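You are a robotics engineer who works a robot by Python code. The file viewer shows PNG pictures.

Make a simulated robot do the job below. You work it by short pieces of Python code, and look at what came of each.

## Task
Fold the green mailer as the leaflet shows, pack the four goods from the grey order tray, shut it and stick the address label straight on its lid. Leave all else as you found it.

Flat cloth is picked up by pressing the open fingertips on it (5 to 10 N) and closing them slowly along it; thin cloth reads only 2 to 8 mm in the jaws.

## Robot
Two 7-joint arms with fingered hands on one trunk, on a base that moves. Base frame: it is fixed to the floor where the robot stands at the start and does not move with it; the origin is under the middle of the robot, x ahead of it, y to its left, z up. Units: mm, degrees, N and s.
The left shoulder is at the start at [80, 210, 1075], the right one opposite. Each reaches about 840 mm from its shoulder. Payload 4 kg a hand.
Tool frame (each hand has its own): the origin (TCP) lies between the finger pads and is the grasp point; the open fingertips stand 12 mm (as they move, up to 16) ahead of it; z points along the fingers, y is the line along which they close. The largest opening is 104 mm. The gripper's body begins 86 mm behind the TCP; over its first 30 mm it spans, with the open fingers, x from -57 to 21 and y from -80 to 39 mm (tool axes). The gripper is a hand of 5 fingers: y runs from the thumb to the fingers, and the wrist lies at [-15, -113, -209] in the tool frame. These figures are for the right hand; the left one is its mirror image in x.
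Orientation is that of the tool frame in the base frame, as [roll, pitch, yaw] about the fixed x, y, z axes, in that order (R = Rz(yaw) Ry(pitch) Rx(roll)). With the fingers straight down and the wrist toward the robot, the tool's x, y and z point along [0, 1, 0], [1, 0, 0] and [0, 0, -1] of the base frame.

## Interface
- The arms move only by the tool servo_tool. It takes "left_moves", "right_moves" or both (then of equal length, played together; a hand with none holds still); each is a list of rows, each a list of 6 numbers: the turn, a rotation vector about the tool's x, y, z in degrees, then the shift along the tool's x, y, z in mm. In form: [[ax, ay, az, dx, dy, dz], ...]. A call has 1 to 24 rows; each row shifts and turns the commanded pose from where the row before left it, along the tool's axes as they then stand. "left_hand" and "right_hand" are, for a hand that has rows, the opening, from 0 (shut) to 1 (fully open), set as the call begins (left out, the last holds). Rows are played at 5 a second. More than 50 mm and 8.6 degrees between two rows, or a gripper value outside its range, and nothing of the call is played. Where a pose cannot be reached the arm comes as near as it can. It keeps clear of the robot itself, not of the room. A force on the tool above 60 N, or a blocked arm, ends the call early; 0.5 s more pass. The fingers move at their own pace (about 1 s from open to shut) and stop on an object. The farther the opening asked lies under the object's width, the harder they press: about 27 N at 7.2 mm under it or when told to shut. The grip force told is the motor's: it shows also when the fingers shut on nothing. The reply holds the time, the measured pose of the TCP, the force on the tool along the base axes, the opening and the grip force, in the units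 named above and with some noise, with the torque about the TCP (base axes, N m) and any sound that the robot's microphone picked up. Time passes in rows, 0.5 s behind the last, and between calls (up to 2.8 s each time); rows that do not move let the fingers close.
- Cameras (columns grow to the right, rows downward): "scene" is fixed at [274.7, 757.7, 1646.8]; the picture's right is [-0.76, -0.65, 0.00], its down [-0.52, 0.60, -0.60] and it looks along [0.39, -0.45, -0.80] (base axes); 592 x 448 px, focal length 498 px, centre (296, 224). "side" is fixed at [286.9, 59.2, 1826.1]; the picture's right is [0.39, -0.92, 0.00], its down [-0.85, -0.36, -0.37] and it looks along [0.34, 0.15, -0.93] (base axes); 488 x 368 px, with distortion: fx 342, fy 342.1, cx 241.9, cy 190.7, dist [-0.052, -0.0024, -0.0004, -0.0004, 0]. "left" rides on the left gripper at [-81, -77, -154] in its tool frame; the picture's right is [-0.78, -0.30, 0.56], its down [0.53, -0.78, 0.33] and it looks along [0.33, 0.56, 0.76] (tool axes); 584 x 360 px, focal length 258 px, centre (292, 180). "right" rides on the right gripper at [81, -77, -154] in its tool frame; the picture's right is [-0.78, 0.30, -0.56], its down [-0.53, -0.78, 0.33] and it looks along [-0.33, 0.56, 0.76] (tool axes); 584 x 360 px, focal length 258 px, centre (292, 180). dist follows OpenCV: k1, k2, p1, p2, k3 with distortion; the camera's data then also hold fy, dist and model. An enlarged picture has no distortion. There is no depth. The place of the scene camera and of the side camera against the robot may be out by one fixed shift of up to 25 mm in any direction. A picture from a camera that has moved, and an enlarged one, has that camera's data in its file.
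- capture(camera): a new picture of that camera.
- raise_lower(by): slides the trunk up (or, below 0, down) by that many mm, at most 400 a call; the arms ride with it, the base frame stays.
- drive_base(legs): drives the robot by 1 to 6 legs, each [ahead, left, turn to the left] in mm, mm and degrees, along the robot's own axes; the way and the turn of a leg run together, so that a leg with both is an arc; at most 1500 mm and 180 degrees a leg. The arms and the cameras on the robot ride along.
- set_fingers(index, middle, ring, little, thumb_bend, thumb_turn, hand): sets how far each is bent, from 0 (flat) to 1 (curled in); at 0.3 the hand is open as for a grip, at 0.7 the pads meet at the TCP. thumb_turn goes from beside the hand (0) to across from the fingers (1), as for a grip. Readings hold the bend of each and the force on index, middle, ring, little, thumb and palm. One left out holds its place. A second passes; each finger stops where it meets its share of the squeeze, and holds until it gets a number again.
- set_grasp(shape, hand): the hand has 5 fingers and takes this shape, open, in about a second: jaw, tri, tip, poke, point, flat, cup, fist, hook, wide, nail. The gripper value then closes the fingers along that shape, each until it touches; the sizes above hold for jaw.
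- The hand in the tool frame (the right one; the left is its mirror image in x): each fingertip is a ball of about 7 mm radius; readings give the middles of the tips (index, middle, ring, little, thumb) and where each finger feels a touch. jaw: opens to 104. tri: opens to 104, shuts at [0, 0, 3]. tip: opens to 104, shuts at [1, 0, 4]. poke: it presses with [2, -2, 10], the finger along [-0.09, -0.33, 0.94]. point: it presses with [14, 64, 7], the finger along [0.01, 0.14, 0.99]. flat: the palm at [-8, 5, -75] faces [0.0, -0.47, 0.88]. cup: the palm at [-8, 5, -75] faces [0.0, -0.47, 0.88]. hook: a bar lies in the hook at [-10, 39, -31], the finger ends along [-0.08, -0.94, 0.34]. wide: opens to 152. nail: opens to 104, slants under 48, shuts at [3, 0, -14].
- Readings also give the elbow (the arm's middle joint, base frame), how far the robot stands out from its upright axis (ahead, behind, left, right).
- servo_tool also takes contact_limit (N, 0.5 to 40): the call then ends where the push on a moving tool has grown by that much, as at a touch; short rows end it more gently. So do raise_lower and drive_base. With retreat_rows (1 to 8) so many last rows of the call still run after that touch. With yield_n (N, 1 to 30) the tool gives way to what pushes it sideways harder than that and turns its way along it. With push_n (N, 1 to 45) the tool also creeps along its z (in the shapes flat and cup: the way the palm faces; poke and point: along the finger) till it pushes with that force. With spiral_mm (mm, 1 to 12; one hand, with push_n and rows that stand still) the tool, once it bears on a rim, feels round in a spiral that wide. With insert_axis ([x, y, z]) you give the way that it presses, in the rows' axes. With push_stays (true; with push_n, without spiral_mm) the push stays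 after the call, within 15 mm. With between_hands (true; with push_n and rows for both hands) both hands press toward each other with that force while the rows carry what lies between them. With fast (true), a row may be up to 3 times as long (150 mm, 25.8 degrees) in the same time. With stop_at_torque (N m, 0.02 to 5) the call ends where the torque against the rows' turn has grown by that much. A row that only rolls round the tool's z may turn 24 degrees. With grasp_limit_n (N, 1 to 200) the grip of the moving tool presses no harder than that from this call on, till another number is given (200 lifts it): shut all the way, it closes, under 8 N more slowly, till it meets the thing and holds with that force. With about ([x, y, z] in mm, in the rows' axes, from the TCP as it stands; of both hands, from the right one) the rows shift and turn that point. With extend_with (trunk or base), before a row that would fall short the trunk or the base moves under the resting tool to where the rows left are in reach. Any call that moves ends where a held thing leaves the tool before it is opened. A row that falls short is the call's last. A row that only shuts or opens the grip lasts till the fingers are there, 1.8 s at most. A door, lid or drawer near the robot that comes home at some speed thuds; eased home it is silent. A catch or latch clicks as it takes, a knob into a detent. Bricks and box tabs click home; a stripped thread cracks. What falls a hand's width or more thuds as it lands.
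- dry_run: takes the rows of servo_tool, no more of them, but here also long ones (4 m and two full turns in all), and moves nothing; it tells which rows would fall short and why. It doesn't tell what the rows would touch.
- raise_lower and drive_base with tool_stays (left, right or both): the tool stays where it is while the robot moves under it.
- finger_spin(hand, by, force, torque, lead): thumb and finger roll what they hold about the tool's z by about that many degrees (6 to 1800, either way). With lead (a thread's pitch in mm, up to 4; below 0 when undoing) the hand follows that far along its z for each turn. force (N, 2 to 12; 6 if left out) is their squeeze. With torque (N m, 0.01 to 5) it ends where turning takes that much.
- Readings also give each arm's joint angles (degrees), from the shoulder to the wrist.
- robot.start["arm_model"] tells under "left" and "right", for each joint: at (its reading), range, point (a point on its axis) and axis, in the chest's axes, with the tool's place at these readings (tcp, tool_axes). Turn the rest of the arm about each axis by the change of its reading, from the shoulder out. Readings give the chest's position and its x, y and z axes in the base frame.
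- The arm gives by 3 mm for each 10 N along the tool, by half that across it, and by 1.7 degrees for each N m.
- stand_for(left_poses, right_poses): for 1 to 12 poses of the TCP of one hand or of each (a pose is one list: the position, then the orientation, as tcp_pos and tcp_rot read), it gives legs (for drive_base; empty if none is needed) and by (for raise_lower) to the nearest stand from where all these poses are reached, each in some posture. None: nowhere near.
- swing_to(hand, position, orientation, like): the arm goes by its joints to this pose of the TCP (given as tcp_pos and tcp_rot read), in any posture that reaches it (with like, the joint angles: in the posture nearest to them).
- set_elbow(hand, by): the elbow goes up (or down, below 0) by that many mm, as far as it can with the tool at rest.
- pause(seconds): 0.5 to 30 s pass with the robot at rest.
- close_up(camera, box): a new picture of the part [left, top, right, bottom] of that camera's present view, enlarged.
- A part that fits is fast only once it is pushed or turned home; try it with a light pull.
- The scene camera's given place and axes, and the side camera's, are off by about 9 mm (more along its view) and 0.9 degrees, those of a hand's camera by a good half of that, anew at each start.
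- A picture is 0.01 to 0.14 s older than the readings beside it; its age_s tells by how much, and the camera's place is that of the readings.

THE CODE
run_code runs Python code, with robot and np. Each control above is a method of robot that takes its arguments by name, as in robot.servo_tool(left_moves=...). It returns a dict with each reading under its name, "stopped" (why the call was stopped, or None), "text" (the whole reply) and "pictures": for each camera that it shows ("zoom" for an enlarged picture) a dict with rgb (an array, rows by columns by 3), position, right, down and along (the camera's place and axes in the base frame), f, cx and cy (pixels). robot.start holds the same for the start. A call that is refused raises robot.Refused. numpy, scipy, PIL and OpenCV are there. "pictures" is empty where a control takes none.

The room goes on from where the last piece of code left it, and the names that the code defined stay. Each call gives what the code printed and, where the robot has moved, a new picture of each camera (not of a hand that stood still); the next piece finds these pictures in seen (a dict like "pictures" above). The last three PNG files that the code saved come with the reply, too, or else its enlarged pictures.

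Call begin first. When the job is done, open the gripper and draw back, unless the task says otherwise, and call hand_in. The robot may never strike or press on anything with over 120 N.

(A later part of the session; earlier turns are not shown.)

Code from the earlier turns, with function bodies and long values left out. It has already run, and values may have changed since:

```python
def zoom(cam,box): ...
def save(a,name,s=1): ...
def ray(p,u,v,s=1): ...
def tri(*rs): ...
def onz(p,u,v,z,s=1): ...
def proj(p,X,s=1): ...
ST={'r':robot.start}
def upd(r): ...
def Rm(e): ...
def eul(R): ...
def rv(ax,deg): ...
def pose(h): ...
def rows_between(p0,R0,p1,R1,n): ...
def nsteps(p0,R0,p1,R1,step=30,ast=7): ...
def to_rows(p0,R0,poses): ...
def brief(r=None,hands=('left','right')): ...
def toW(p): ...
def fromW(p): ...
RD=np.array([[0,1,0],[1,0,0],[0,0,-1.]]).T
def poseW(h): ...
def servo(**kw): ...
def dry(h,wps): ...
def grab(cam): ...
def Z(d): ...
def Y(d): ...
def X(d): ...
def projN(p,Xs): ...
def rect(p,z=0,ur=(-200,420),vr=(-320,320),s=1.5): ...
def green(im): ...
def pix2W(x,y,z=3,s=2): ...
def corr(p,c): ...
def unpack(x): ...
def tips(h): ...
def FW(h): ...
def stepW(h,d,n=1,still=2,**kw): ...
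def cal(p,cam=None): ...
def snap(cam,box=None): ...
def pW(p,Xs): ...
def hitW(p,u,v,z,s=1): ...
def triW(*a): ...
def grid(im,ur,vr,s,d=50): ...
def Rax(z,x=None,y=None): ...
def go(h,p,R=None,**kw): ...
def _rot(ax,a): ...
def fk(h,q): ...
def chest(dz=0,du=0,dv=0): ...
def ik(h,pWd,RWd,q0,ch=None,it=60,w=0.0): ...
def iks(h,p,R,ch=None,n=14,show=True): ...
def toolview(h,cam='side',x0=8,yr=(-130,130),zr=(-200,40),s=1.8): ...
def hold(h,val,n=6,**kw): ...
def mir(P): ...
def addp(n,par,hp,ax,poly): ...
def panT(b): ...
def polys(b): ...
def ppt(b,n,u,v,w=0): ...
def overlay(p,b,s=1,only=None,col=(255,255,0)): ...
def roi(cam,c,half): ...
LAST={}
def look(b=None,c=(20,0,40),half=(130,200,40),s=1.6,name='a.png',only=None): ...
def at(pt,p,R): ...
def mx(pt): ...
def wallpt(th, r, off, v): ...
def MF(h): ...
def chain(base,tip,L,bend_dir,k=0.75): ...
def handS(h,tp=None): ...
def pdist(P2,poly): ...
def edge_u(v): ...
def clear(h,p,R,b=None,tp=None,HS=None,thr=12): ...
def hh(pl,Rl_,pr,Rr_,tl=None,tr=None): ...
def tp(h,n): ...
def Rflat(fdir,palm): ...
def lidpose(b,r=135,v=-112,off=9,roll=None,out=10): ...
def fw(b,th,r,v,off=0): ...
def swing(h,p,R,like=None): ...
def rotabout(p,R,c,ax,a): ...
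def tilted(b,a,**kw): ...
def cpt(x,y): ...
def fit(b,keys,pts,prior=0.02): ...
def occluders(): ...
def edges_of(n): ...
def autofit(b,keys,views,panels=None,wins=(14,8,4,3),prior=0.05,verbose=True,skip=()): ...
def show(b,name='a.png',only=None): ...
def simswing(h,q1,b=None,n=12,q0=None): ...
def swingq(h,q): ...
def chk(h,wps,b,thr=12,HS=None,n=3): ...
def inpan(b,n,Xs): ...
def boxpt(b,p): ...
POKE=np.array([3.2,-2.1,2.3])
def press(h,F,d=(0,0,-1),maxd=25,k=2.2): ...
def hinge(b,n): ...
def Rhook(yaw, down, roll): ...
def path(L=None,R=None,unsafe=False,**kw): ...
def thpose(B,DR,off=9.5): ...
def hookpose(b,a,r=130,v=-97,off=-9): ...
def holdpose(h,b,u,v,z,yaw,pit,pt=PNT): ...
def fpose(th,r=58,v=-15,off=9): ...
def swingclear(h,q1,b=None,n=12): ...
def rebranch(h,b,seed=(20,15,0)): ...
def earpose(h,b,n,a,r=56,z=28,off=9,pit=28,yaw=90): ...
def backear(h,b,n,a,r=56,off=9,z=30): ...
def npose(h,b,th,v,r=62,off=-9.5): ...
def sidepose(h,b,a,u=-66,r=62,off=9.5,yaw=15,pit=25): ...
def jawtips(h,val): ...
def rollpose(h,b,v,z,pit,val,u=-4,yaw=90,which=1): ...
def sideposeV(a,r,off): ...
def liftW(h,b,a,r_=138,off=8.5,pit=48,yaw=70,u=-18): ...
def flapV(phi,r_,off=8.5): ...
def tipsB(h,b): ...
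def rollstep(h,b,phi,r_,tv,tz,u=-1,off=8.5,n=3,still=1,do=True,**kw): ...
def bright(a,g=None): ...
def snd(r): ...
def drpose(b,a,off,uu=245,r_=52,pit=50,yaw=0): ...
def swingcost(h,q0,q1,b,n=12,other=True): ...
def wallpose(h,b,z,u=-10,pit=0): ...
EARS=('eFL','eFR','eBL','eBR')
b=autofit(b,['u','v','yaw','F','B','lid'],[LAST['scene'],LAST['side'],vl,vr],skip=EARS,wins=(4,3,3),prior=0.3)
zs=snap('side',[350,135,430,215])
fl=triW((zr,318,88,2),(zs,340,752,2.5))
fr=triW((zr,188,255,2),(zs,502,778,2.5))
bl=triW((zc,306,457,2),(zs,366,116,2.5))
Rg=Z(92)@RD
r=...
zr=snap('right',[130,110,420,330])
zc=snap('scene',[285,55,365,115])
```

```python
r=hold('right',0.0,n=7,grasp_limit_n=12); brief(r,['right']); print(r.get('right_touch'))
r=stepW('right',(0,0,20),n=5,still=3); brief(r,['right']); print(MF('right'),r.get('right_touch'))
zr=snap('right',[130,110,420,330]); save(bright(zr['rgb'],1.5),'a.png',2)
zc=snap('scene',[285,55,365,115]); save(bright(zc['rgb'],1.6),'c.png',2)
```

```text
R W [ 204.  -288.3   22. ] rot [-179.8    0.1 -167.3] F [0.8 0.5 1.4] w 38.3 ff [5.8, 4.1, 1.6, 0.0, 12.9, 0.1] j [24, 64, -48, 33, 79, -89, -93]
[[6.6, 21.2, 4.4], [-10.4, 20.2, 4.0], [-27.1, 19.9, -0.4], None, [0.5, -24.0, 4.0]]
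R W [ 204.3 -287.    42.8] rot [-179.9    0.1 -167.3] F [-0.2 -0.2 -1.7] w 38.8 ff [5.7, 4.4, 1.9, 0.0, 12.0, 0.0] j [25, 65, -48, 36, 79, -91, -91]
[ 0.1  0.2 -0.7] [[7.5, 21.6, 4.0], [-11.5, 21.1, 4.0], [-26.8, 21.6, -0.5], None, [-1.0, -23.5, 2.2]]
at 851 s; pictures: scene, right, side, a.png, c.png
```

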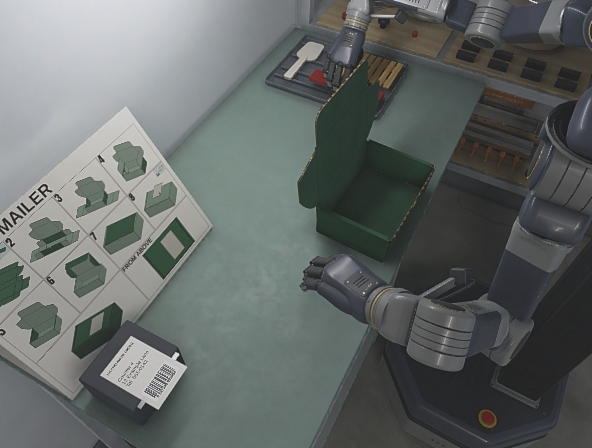

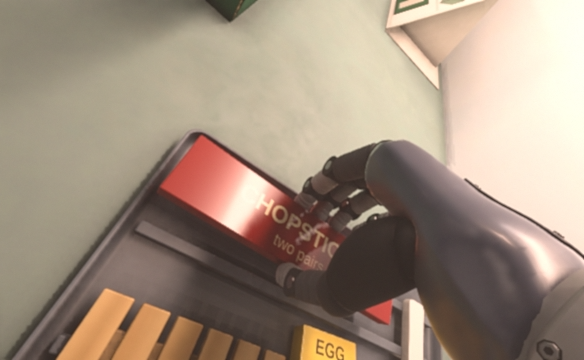

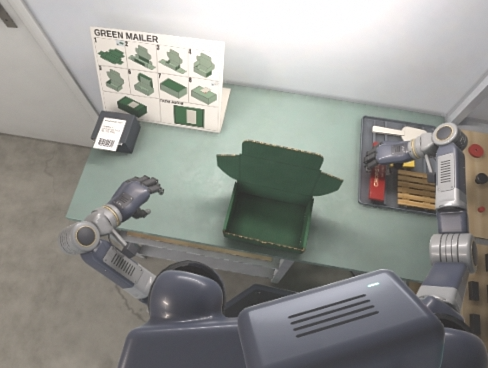

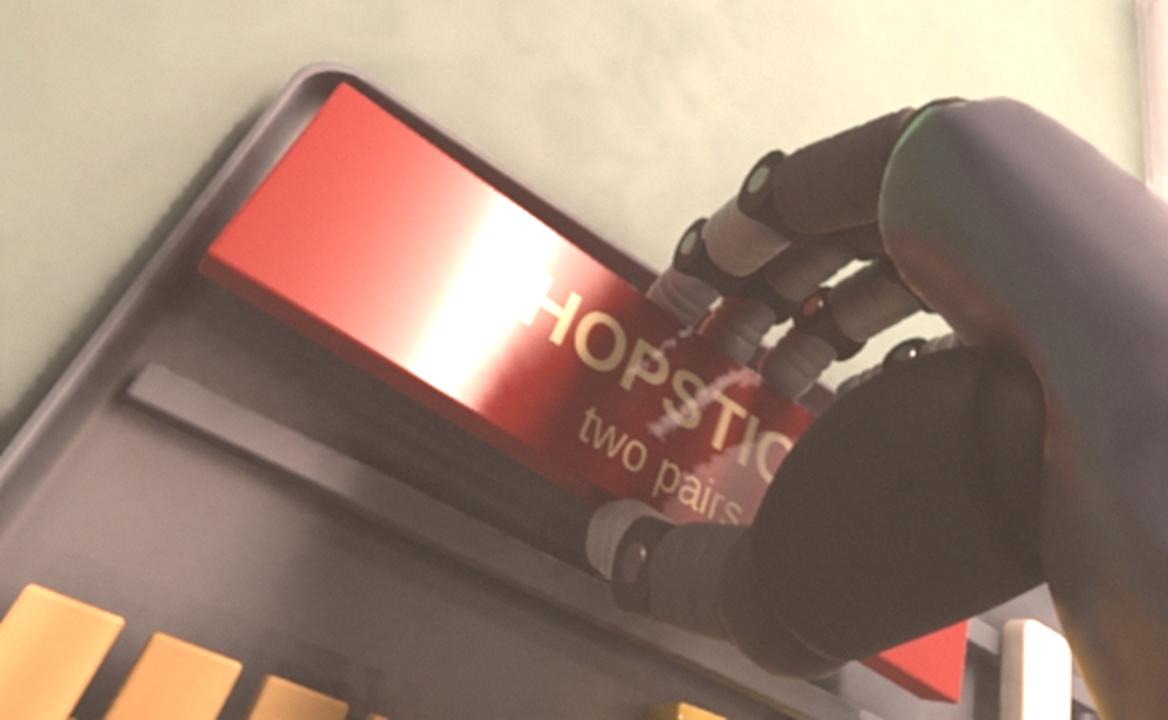

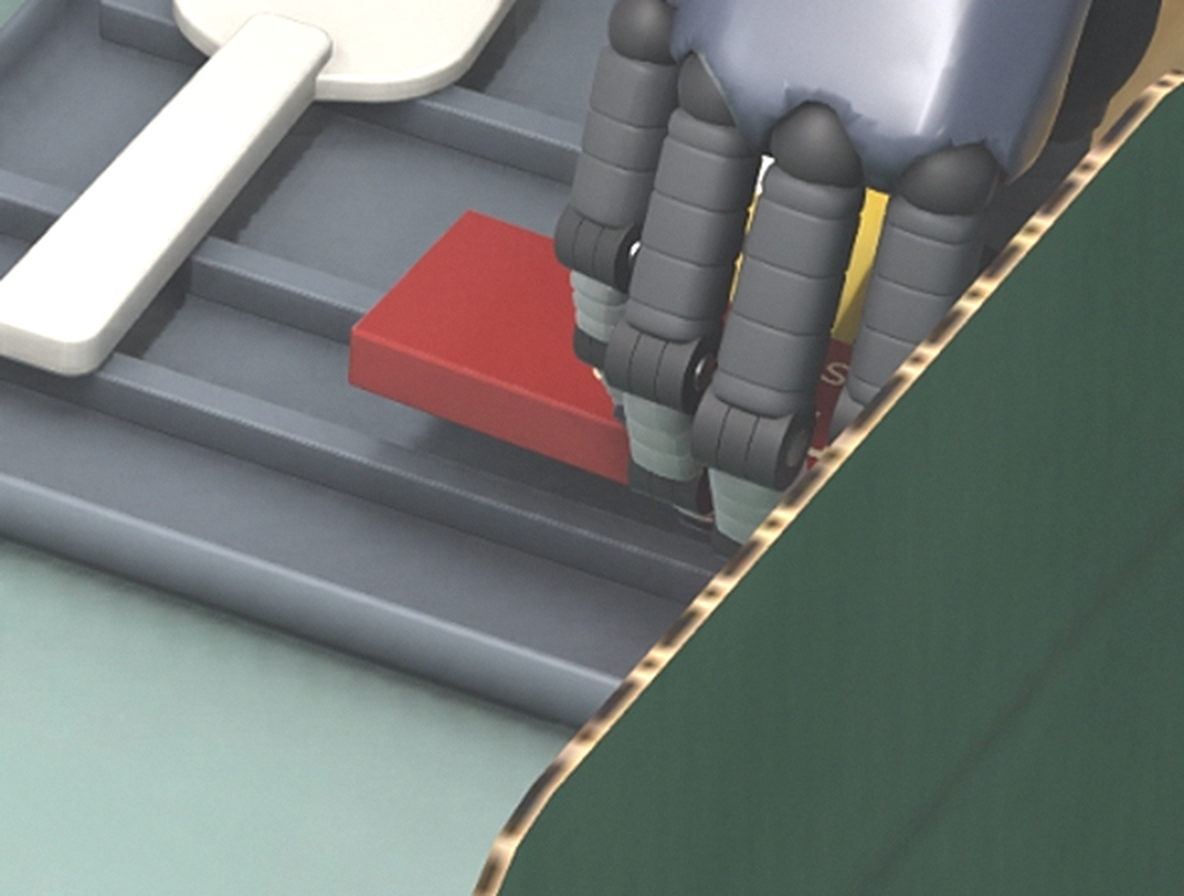

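```python
def withobj(h,lo,hi,d=12):
    Sx,nm=handS(h); ax=[np.linspace(a,c,max(2,int(np.ceil((c-a)/d))+1)) for a,c in zip(lo,hi)]
    P=np.array(np.meshgrid(*ax)).reshape(3,-1).T
    return np.vstack([Sx,np.c_[P,np.zeros(len(P))]]),np.r_[nm,['obj']*len(P)]
HSo=withobj('right',(-102,-23,0),(95,21,11))
Rp=Z(b['yaw'])@RD
w=[(np.array([190,-290,100.]),Z(92)@RD),(np.array([20,-280,120.]),Z(45)@RD),(np.array([-30,-130,120.]),Z(10)@RD),(boxpt(b,(5,3.5,115)),Rp)]
ok=chk('right',w,b,thr=25,HS=HSo,n=6)
print(dry('right',w+[(boxpt(b,(15,3.5,15)),Rp)])[:200], hh(*poseW('left'),*w[-1]))
if ok:
    for x in w:
        r=path(R=[x],step=22,ast=6); print(toW(r['right_elbow']).round(),r['right_joint angles'],r['right_finger forces'])
        if r['stopped']: break
    look(b)
```

```text
right every row is in reach | {'tray': (21.0, 'mid3', [202.0, -288.0, 52.0])}
every row is in reach
right fingertips at the last pose, as now bent (base frame): [[622.0, 128.0, 794.0], [625.0, 111.0, 794.0], [628.0, 94.0, 798.0], [628.0, 80.0, 809.0], [570.0, 113.0, 795.0]] (np.float64(182.5), 'palm', 'cam')
[ -81. -433.  242.] [29.1, 66.5, -45.8, 45.7, 79.8, -97.9, -83.2] [5.7, 4.4, 1.8, 0.0, 11.9, 0.1]
[-254. -430.  119.] [60.9, 32.4, -53.0, 117.3, 53.9, -99.0, -23.5] [5.6, 4.3, 1.8, 0.1, 11.7, 0.1]
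[-200. -360.  108.] [23.9, 28.0, -67.6, 129.9, 4.4, -109.9, 40.6] [5.6, 4.3, 1.9, 0.0, 12.0, 0.1]
[ -93. -243.  176.] [-16.0, 50.4, -62.6, 99.2, 8.8, -115.3, 78.1] [5.5, 3.5, 1.9, 0.1, 10.9, 0.1]
at 859 s; pictures: scene, right, side, a.png
```

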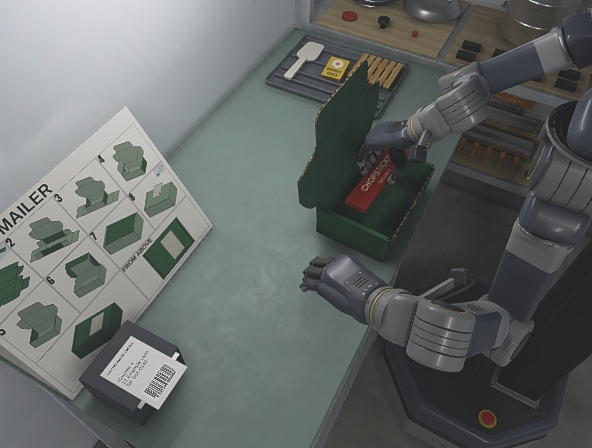

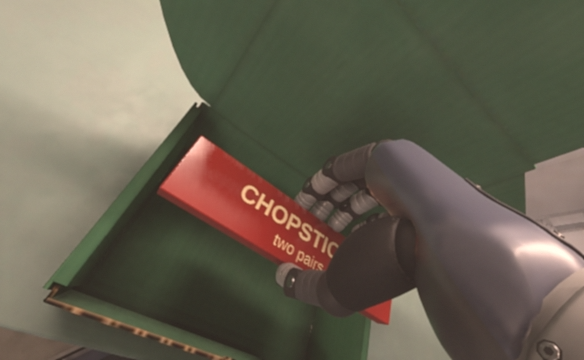

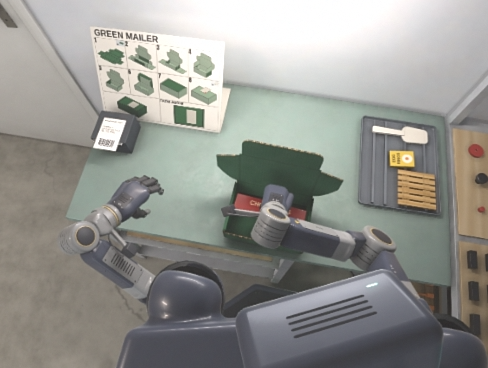

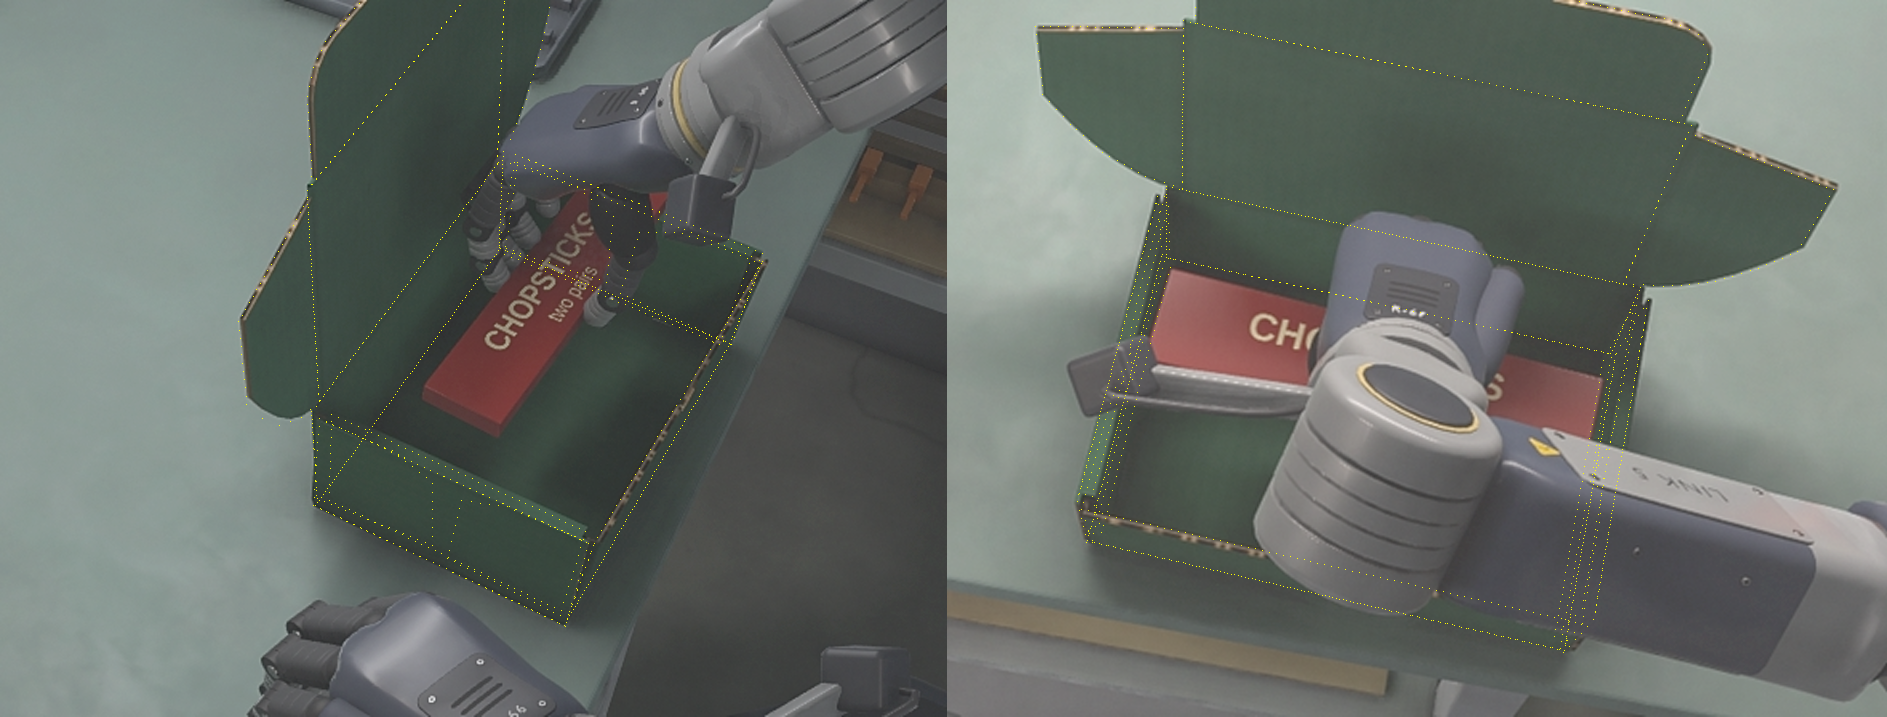

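```python
def TL(a,c):
    x,e=triW((LAST['scene'],*a,LAST['s'][0]),(LAST['side'],c[0]-LAST['w'],c[1],LAST['s'][1])); return x,e
def inB(x,b): return ((np.array(x)-[b['u'],b['v'],0])@Z(b['yaw'])).round(1)
def HS_(c,z): return hitW(LAST['side'],c[0]-LAST['w'],c[1],z,LAST['s'][1])
def HC_(a,z): return hitW(LAST['scene'],*a,z,LAST['s'][0])
x,e=TL((423,388),(1172,268)); print(inB(x,b),e, inB(HS_((1603,377),x[2]),b), inB(HC_((500,422),x[2]),b), inB(poseW('right')[0],b)); brief(ST['r'],['right'])
```

```text
[ 29.1  98.  112.8] [0.3 0.3] [  22.2 -101.5  112.8] [-14.8  97.8 112.8] [  4.6   3.2 113.4]
R W [-16.3  27.6 113.4] rot [-179.9    0.1   99.3] F [0.1 0.7 0.2] w 38.1 ff [5.5, 3.5, 1.9, 0.1, 10.9, 0.1] j [-16, 50, -63, 99, 9, -115, 78]
at 859 s; pictures: none, as the robot has not moved
```

```python
Rp=Z(b['yaw']+1.5)@RD
w=[(boxpt(b,(10,4.7,100)),Rp),(boxpt(b,(12,4.7,40)),Rp)]
chk('right',w+[(boxpt(b,(12,4.7,15)),Rp)],b,thr=25,HS=HSo)
r=path(R=w[:1]); r=path(R=w[1:],step=8,contact_limit=3); brief(r,['right']); print(toW(r['right_elbow']))
if not r['stopped']:
    r=path(R=[(boxpt(b,(12,4.7,11)),Rp)],step=2,contact_limit=2.5); brief(r,['right']); print(toW(r['right_elbow']),tipsB('right',b))
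look(b)
```

```text
right every row is in reach | {'lid': (11.7, 'mid1', [-9.0, 29.0, 40.0]), 'PL': (10.1, 'obj', [-10.0, 29.0, 80.0]), 'IL': (9.9, 'obj', [-10.0, 29.0, 80.0]), 'PR': (14.4, 'obj', [-10.0, 29.0, 80.0]), 'IR': (12.3, 'obj', [-9.0, 29.0, 15.0]), 'eBL': (13.4, 'obj', [-10.0, 29.0, 80.0]), 'SL': (15.9, 'obj', [-10.0, 29.0, 80.0]), 'eBR': (16.1, 'obj', [-9.0, 29.0, 23.0]), 'SR': (18.3, 'obj', [-9.0, 29.0, 15.0]), 'B': (8.6, 'mid1', [-9.0, 29.0, 15.0]), 'eFL': (14.5, 'obj', [-9.0, 29.0, 60.0]), 'eFR': (15.7, 'obj', [-9.0, 29.0, 60.0]), 'base': (0.9, 'mid3', [-9.0, 29.0, 15.0]), 'table': (3.7, 'mid3', [-9.0, 29.0, 15.0])}
R W [-8.  28.7 41.4] rot [179.9   0.  101.4] F [ 1.3 -0.6 -1.1] w 38.1 ff [5.6, 3.4, 1.8, 0.0, 10.9, 0.2] j [-11, 42, -70, 95, 3, -102, 78]
[-114.1 -274.4  149.2]
extra {'stopped in row 16 (right hand)': "the force on the tool changed by as much as was asked; the commanded pose now lies on the row's line, as far along as the tool got"}
STOP stopped in row 16 (right hand): the force on the tool changed by as much as was asked; the commanded pose now lies on the row's line, as far along as the tool got
R W [-9.  28.9 15.3] rot [180.    0.  100.9] F [-0.7  0.6  0.3] w 38.1 ff [6.2, 3.3, 1.6, 0.0, 10.9, 0.0] j [-10, 40, -72, 92, 1, -99, 80]
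STOPPED: stopped in row 16 (right hand): the force on the tool changed by as much as was asked; the commanded pose now lies on the row's line, as far along as the tool got
[-126.1 -276.2  141. ] [[ 37.8  11.6  11.5]
 [ 38.5  -6.4  11.3]
 [ 38.9 -22.8  15.6]
 [ 35.9 -37.4  27.2]
 [-16.1   3.9  12.4]]
at 866 s; pictures: scene, right, side, a.png
```

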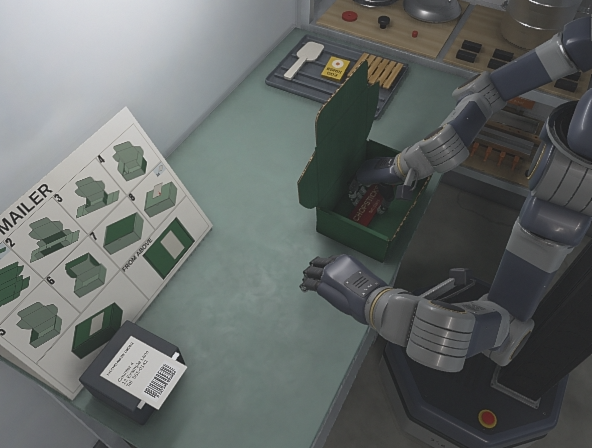

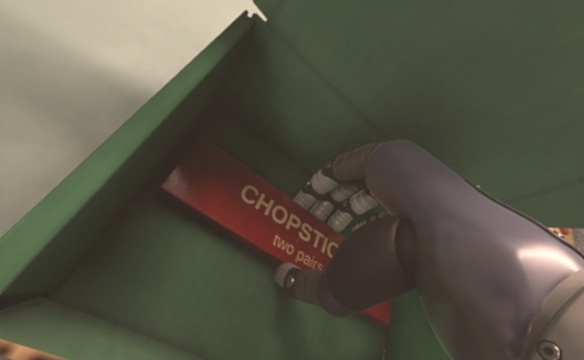

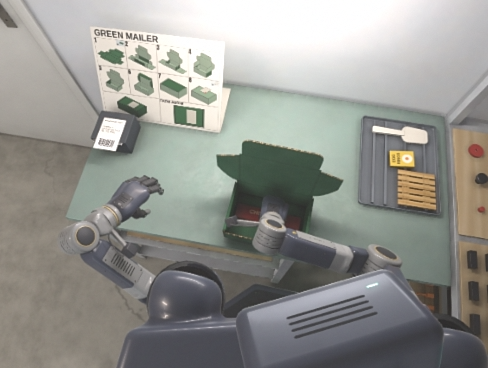

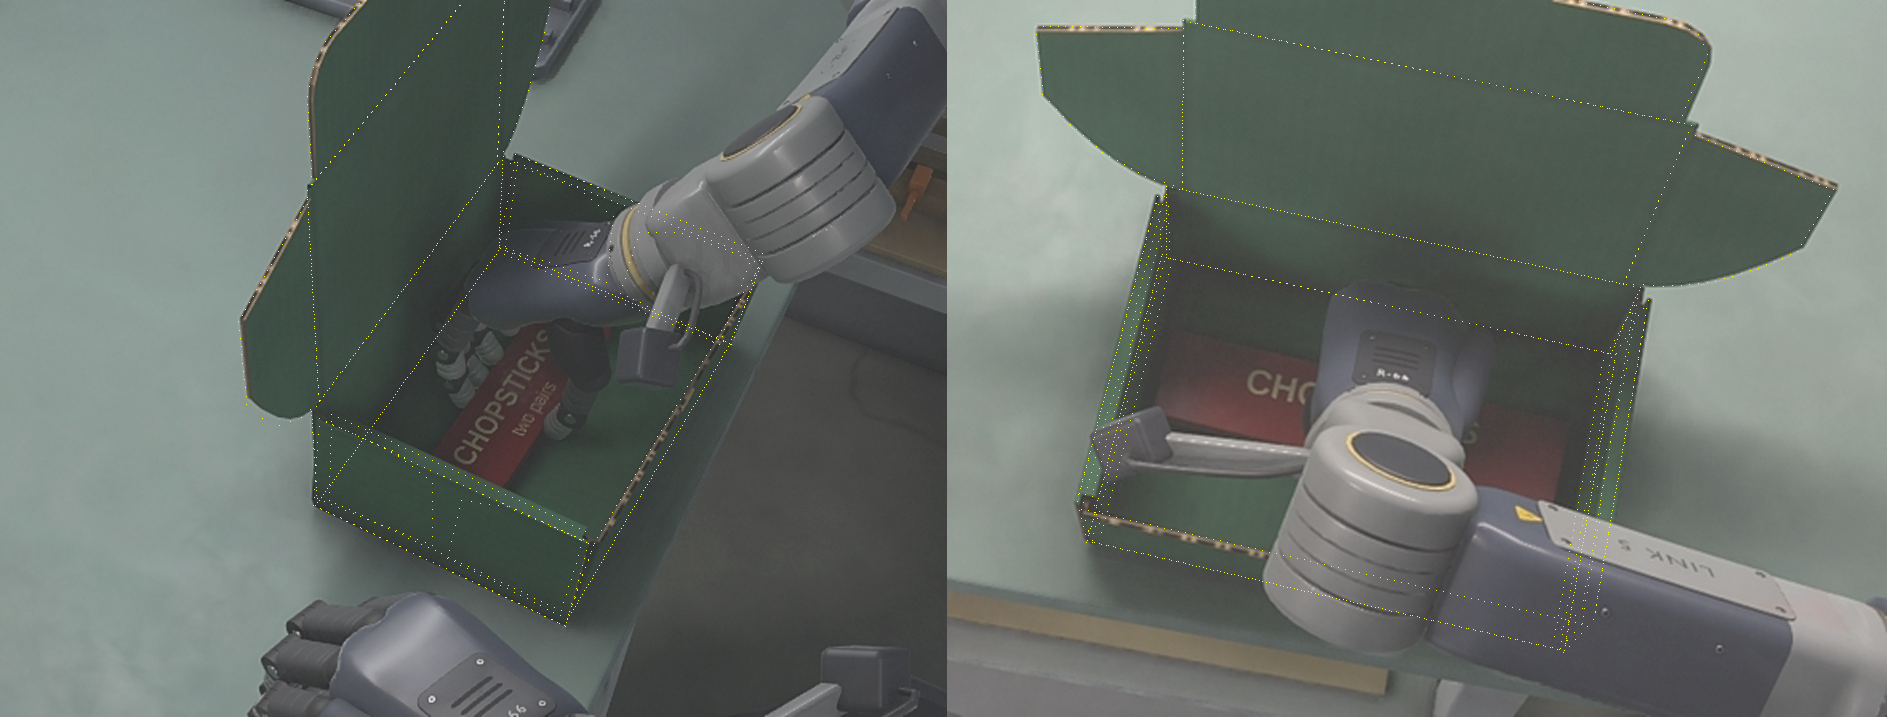

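```python
p,R=poseW('right')
r=hold('right',0.5,n=4); r=stepW('right',(-6,0,24),n=4,still=1); r=hold('right',0.03,n=5); brief(r,['right']); print(r['right_fingertips'])
for u in (-28,-22,0,15,25,32):
    print(u,clear('right',boxpt(b,(u,10,16)),Z(b['yaw'])@RD,b,thr=15))
vr=snap('right'); save(bright(vr['rgb'],1.8),'b.png',2)
```

```text
R W [-13.2  29.   36.7] rot [179.9   0.  100.9] F [-0.9  0.4  0.1] w 3.1 ff [0.0, 0.1, 0.1, 0.1, 0.1, 0.1] j [-11, 42, -70, 95, 2, -103, 80]
[[5.5, 8.4, 3.7], [-11.1, 8.9, 4.0], [-27.5, 8.2, 0.5], [-41.7, 10.6, -12.3], [-0.2, -10.1, 2.8]]
-28 {'base': (1.9, 'mid3'), 'F': (7.5, 'th1'), 'table': (4.7, 'mid3')}
-22 {'base': (1.9, 'mid3'), 'F': (13.5, 'th1'), 'table': (4.7, 'mid3')}
0 {'base': (1.9, 'mid3'), 'table': (4.7, 'mid3')}
15 {'base': (1.9, 'mid3'), 'table': (4.7, 'mid3')}
25 {'base': (1.9, 'mid3'), 'B': (8.3, 'mid1'), 'lid': (10.7, 'mid1'), 'table': (4.7, 'mid3')}
32 {'base': (1.9, 'mid3'), 'B': (1.4, 'mid1'), 'lid': (3.7, 'mid1'), 'table': (4.7, 'mid3')}
at 872 s; pictures: scene, right, side, b.png
```

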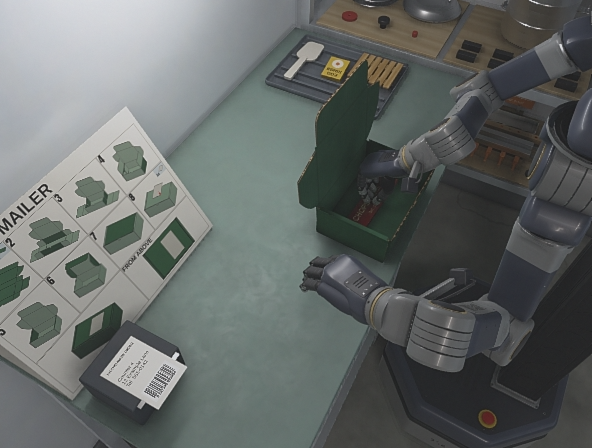

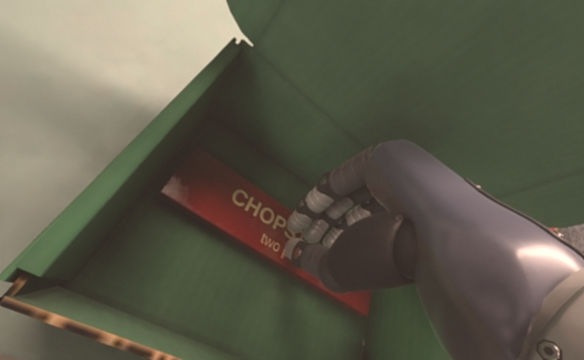

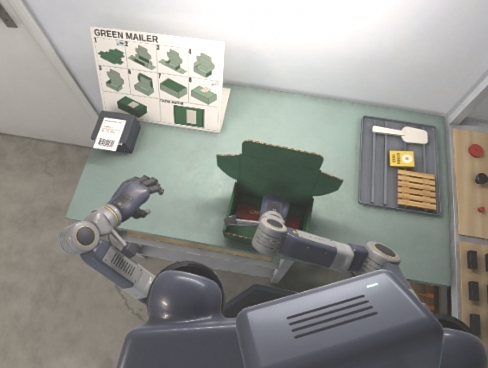

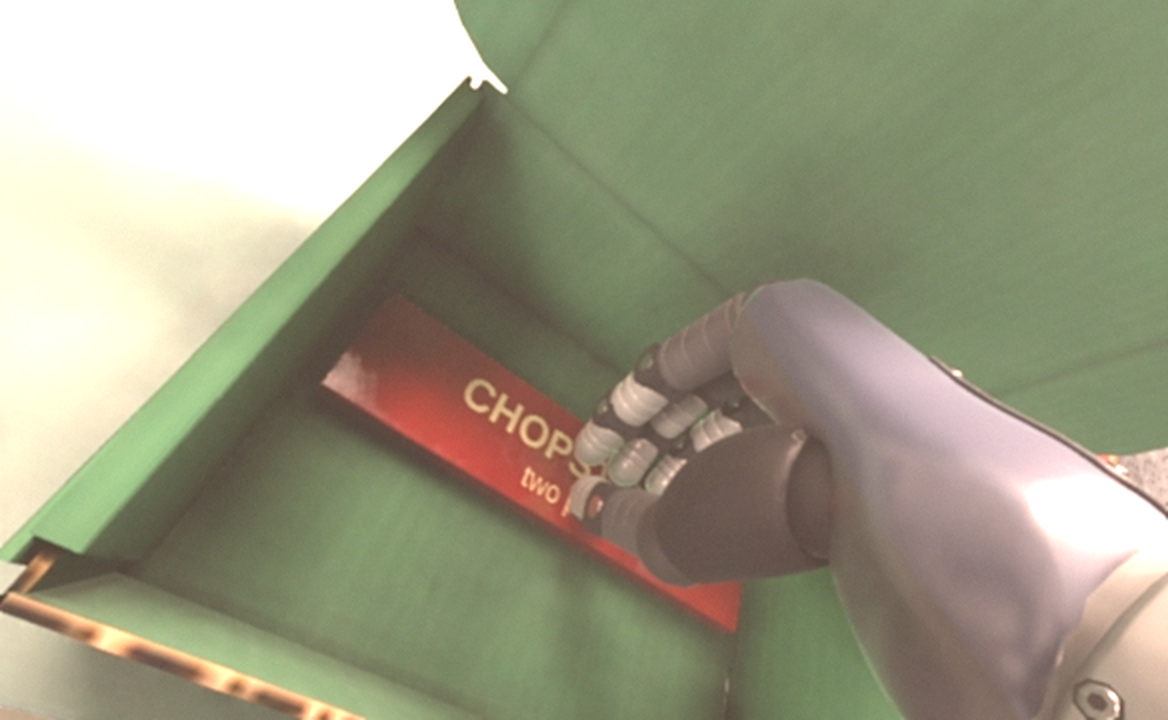

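```python
Rp=Z(b['yaw'])@RD
r=path(R=[(boxpt(b,(-29,3,32)),Rp)],step=10); r=path(R=[(boxpt(b,(-29,3,17.5)),Rp)],step=3,contact_limit=3); brief(r,['right'])
r=path(R=[(boxpt(b,(0,3,17)),Rp)],step=4,contact_limit=4); brief(r,['right'])
vr=snap('right'); save(bright(vr['rgb'],1.8),'b.png',2); look(b)
```

```text
R W [-49.8  27.8  18.7] rot [179.9   0.2  99.8] F [-1.5  0.4  1.7] w 3.9 ff [0.0, 2.1, 0.0, 0.0, 0.1, 0.0] j [-13, 37, -73, 97, -2, -105, 84]
extra {'stopped in row 8 (right hand)': "the force on the tool changed by as much as was asked; the commanded pose now lies on the row's line, as far along as the tool got"}
STOP stopped in row 8 (right hand): the force on the tool changed by as much as was asked; the commanded pose now lies on the row's line, as far along as the tool got
R W [-23.2  28.1  16.9] rot [179.8   0.1  99.8] F [-1.3  0.8  3.7] w 3.8 ff [0.0, 4.0, 0.0, 0.0, 0.0, 0.0] j [-11, 39, -72, 94, 0, -102, 82]
STOPPED: stopped in row 8 (right hand): the force on the tool changed by as much as was asked; the commanded pose now lies on the row's line, as far along as the tool got
at 877 s; pictures: scene, right, side, b.png, a.png
```

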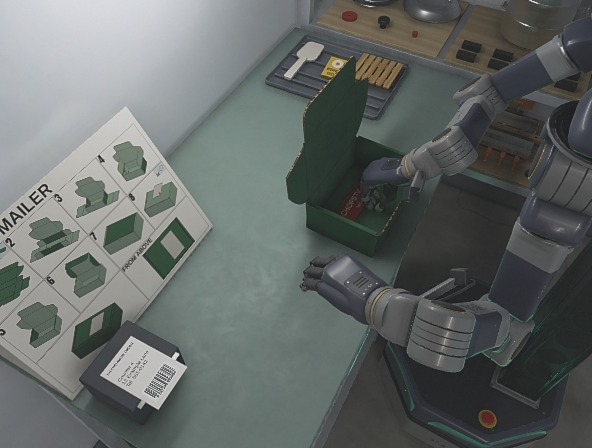

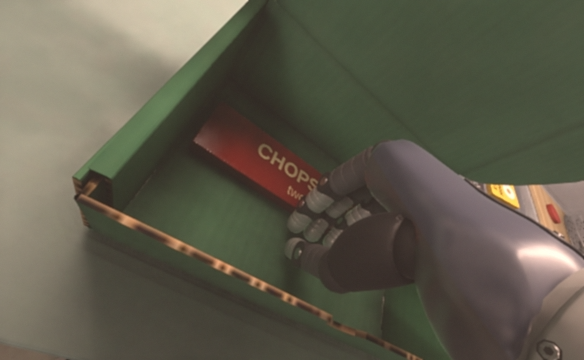

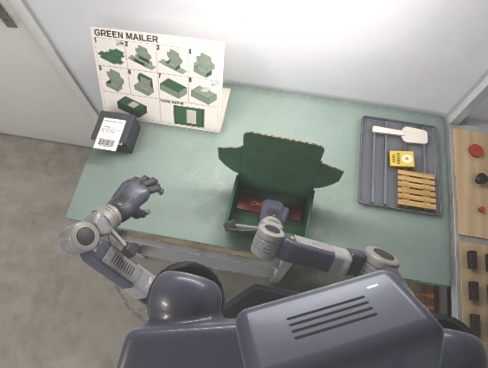

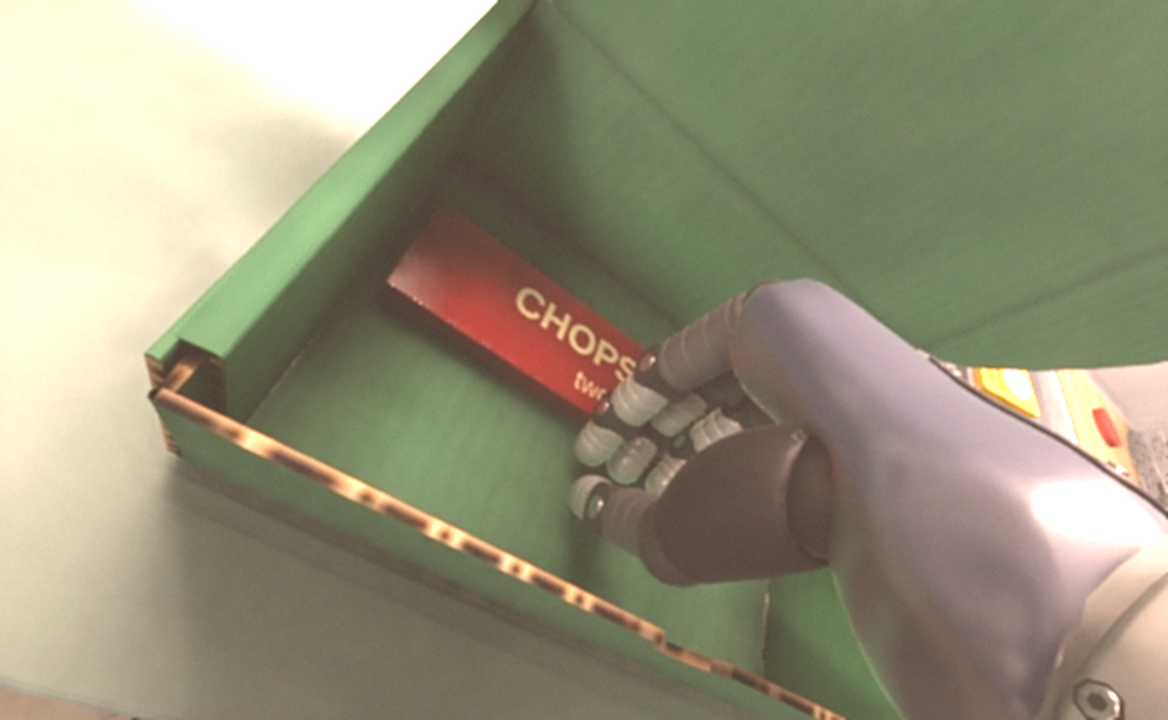

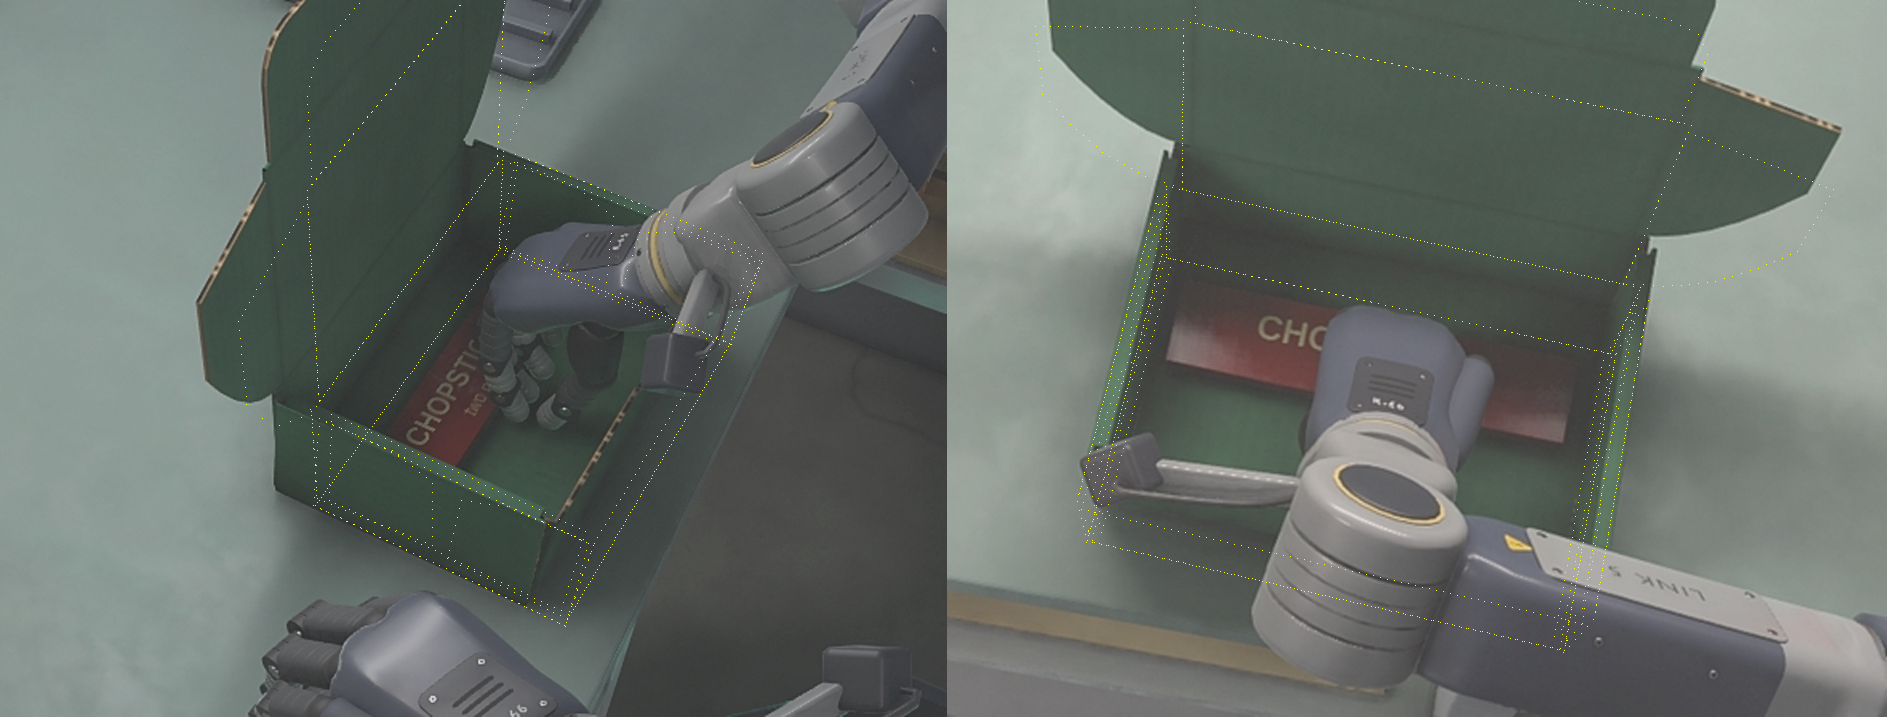

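```python
r=stepW('right',(-3,0,6),n=2,still=0); p,R=poseW('right'); r=path(R=[(p+[22,0,25],R),(p+[22,0,100],R)]); b['u']+=26
r=upd(robot.set_grasp(shape='poke',hand='right'))
w=[(boxpt(b,(-20,-10,115)),Z(45)@RD),holdpose('right',b,-22,0,110,90,0,POKE)]
if chk('right',w,b,thr=25): r=path(R=w); brief(r,['right']); print(toW(r['right_elbow']),r['right_fingertips'])
look(b); b=autofit(b,['u','v','yaw'],[LAST['scene'],LAST['side']],skip=EARS);show(b)
vr=snap('right'); save(bright(vr['rgb'],1.8),'b.png',2)
```

```text
right every row is in reach | {}
R W [-14.3  25.4 111.9] rot [ 179.9   -0.4 -170.5] F [ 0.3 -0.1 -0.6] w 0.0 ff [0.0, 0.0, 0.0, 0.0, 0.1, 0.0] j [10, 54, -65, 95, 65, -78, -18]
[ -82.6 -348.   190.5] [[2.1, 0.2, 2.8], [-9.4, -4.1, -47.2], [-24.5, -7.6, -54.6], [-38.8, -9.2, -61.5], [6.5, -3.5, -41.4]]
{'u': 19.8, 'v': 23.2, 'yaw': 1.5} n 355 med 0.54
at 884 s; pictures: scene, right, side, a.png, b.png
```

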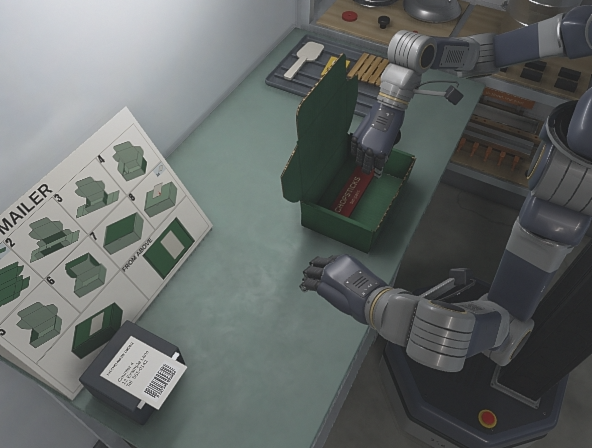

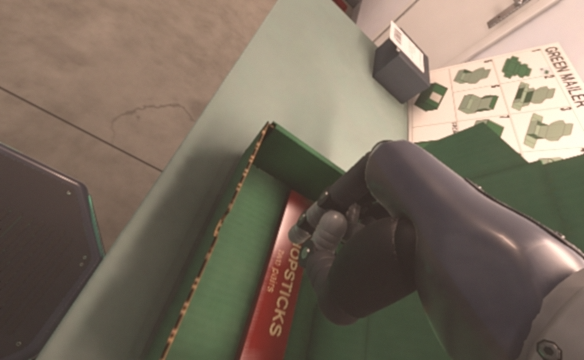

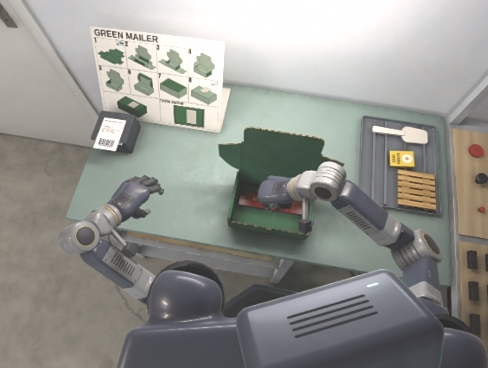

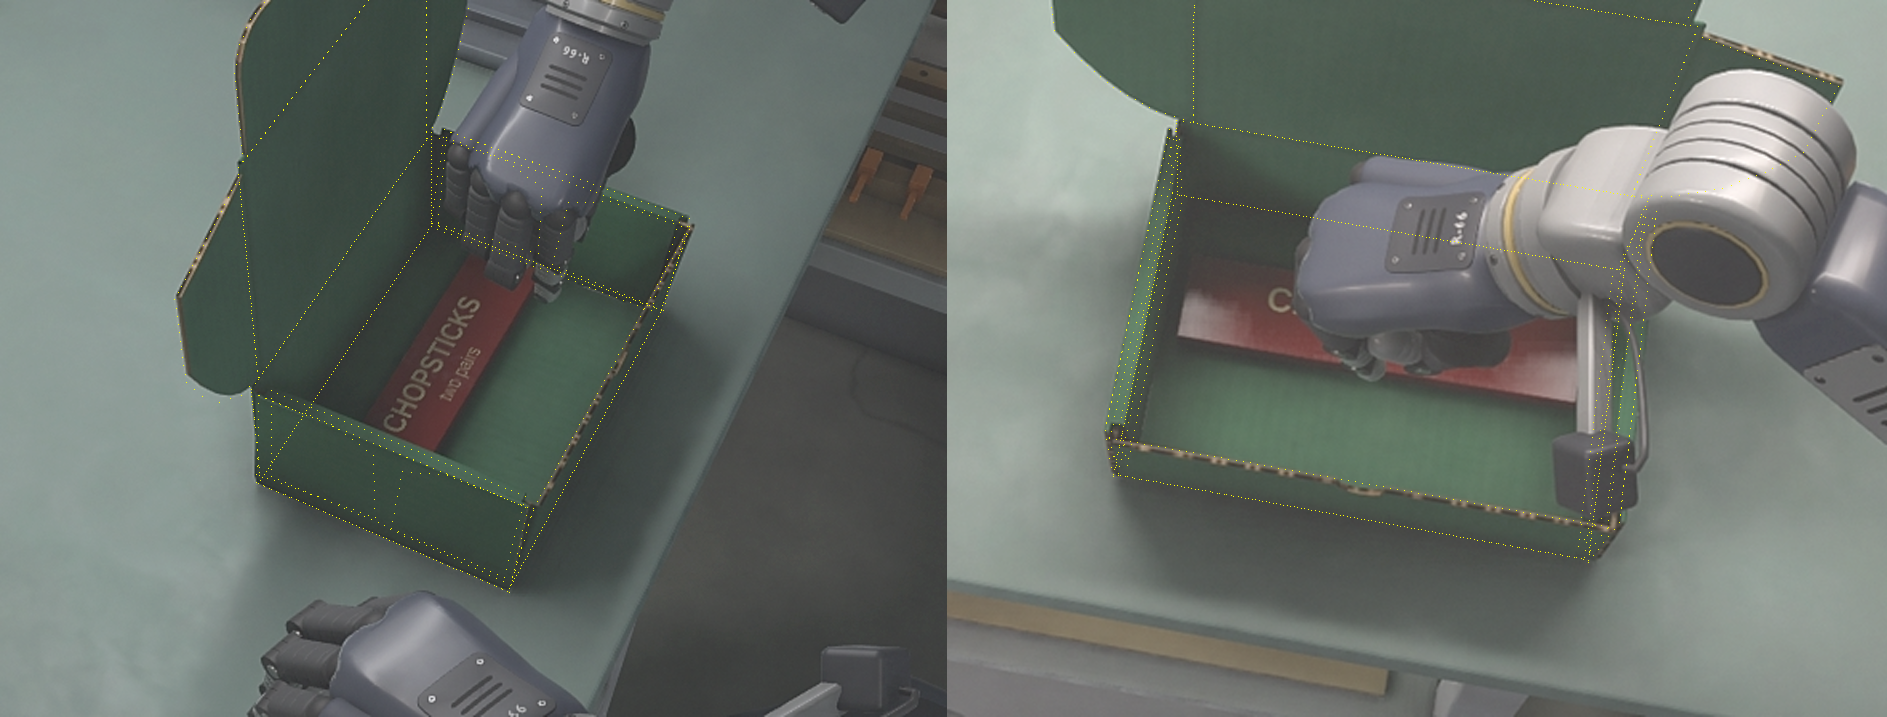

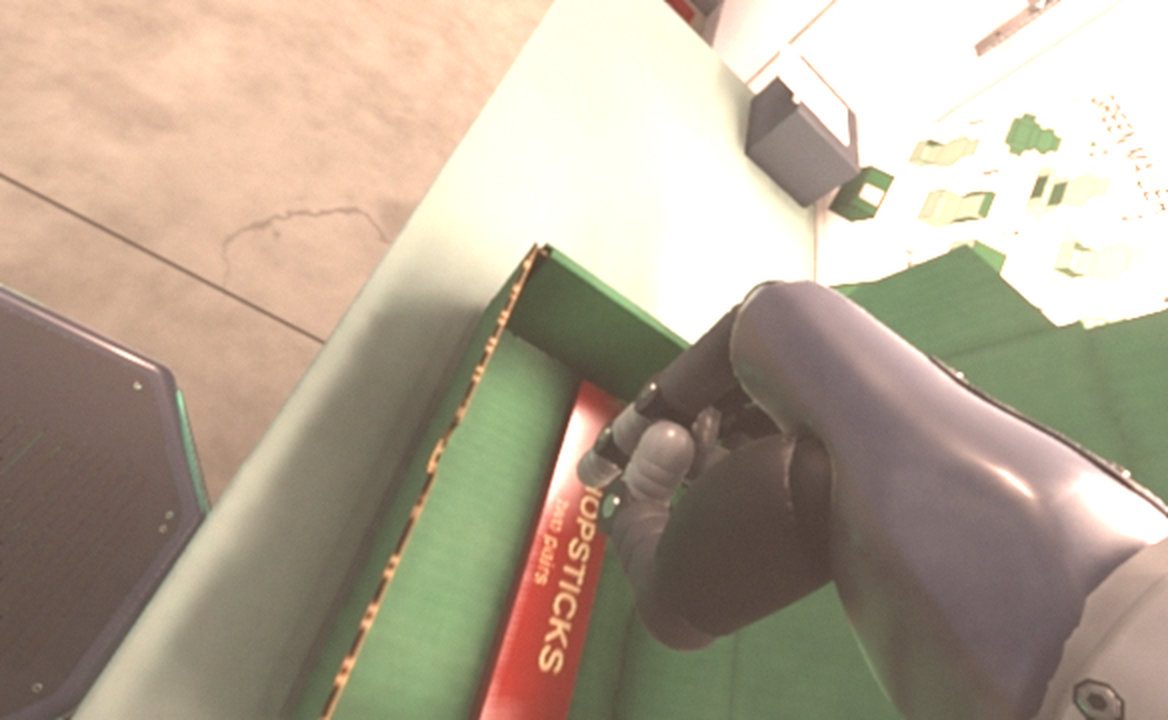

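```python
a1=inB(HS_((1178,336),14),b);a2=inB(HS_((1577,402),14),b); print(a1,a2)
uf=(a1[0]+a2[0])/2; vc=(a1[1]+a2[1])/2
TP=np.array([2,0.2,3.])
def pk(u,z,v=vc): 
    R=Z(b['yaw']+85)@RD; return at(TP,boxpt(b,(u,v,z)),R)
w=[pk(uf-14,60),pk(uf-14,20)]
for u in (uf-14,10,18,22): print(u,clear('right',*pk(u,12.5),b,thr=15))
r=path(R=w); r=path(R=[pk(uf-14,12.5)],step=2,contact_limit=2); print(tipsB('right',b)[0],r['right_finger forces'])
r=path(R=[pk(5,12.5)],step=4); print(tipsB('right',b)[0],r['right_finger forces'],FW('right'))
look(b)
```

```text
[-4.7 98.5 14. ] [  -2.8 -101.2   14. ]
-17.75 {'base': (2.6, 'idx3'), 'table': (5.4, 'idx3')}
10 {'base': (2.6, 'idx3'), 'lid': (12.0, 'palm'), 'table': (5.4, 'idx3')}
18 {'base': (2.6, 'idx3'), 'B': (8.1, 'lit1'), 'lid': (4.1, 'palm'), 'T': (13.9, 'wrist'), 'DR': (12.5, 'wrist'), 'table': (5.4, 'idx3')}
22 {'base': (2.6, 'idx3'), 'B': (4.2, 'lit1'), 'lid': (0.1, 'palm'), 'T': (10.0, 'wrist'), 'DR': (8.5, 'wrist'), 'table': (5.4, 'idx3')}
[-16.8  -0.7  14.4] [0.1, 0.0, 0.1, 0.1, 0.1, 0.0]
[ 6.1  0.4 13.8] [0.2, 0.0, 0.0, 0.0, 0.0, 0.0] [-0.  -0.2 -0.9]
at 888 s; pictures: scene, right, side, a.png
```

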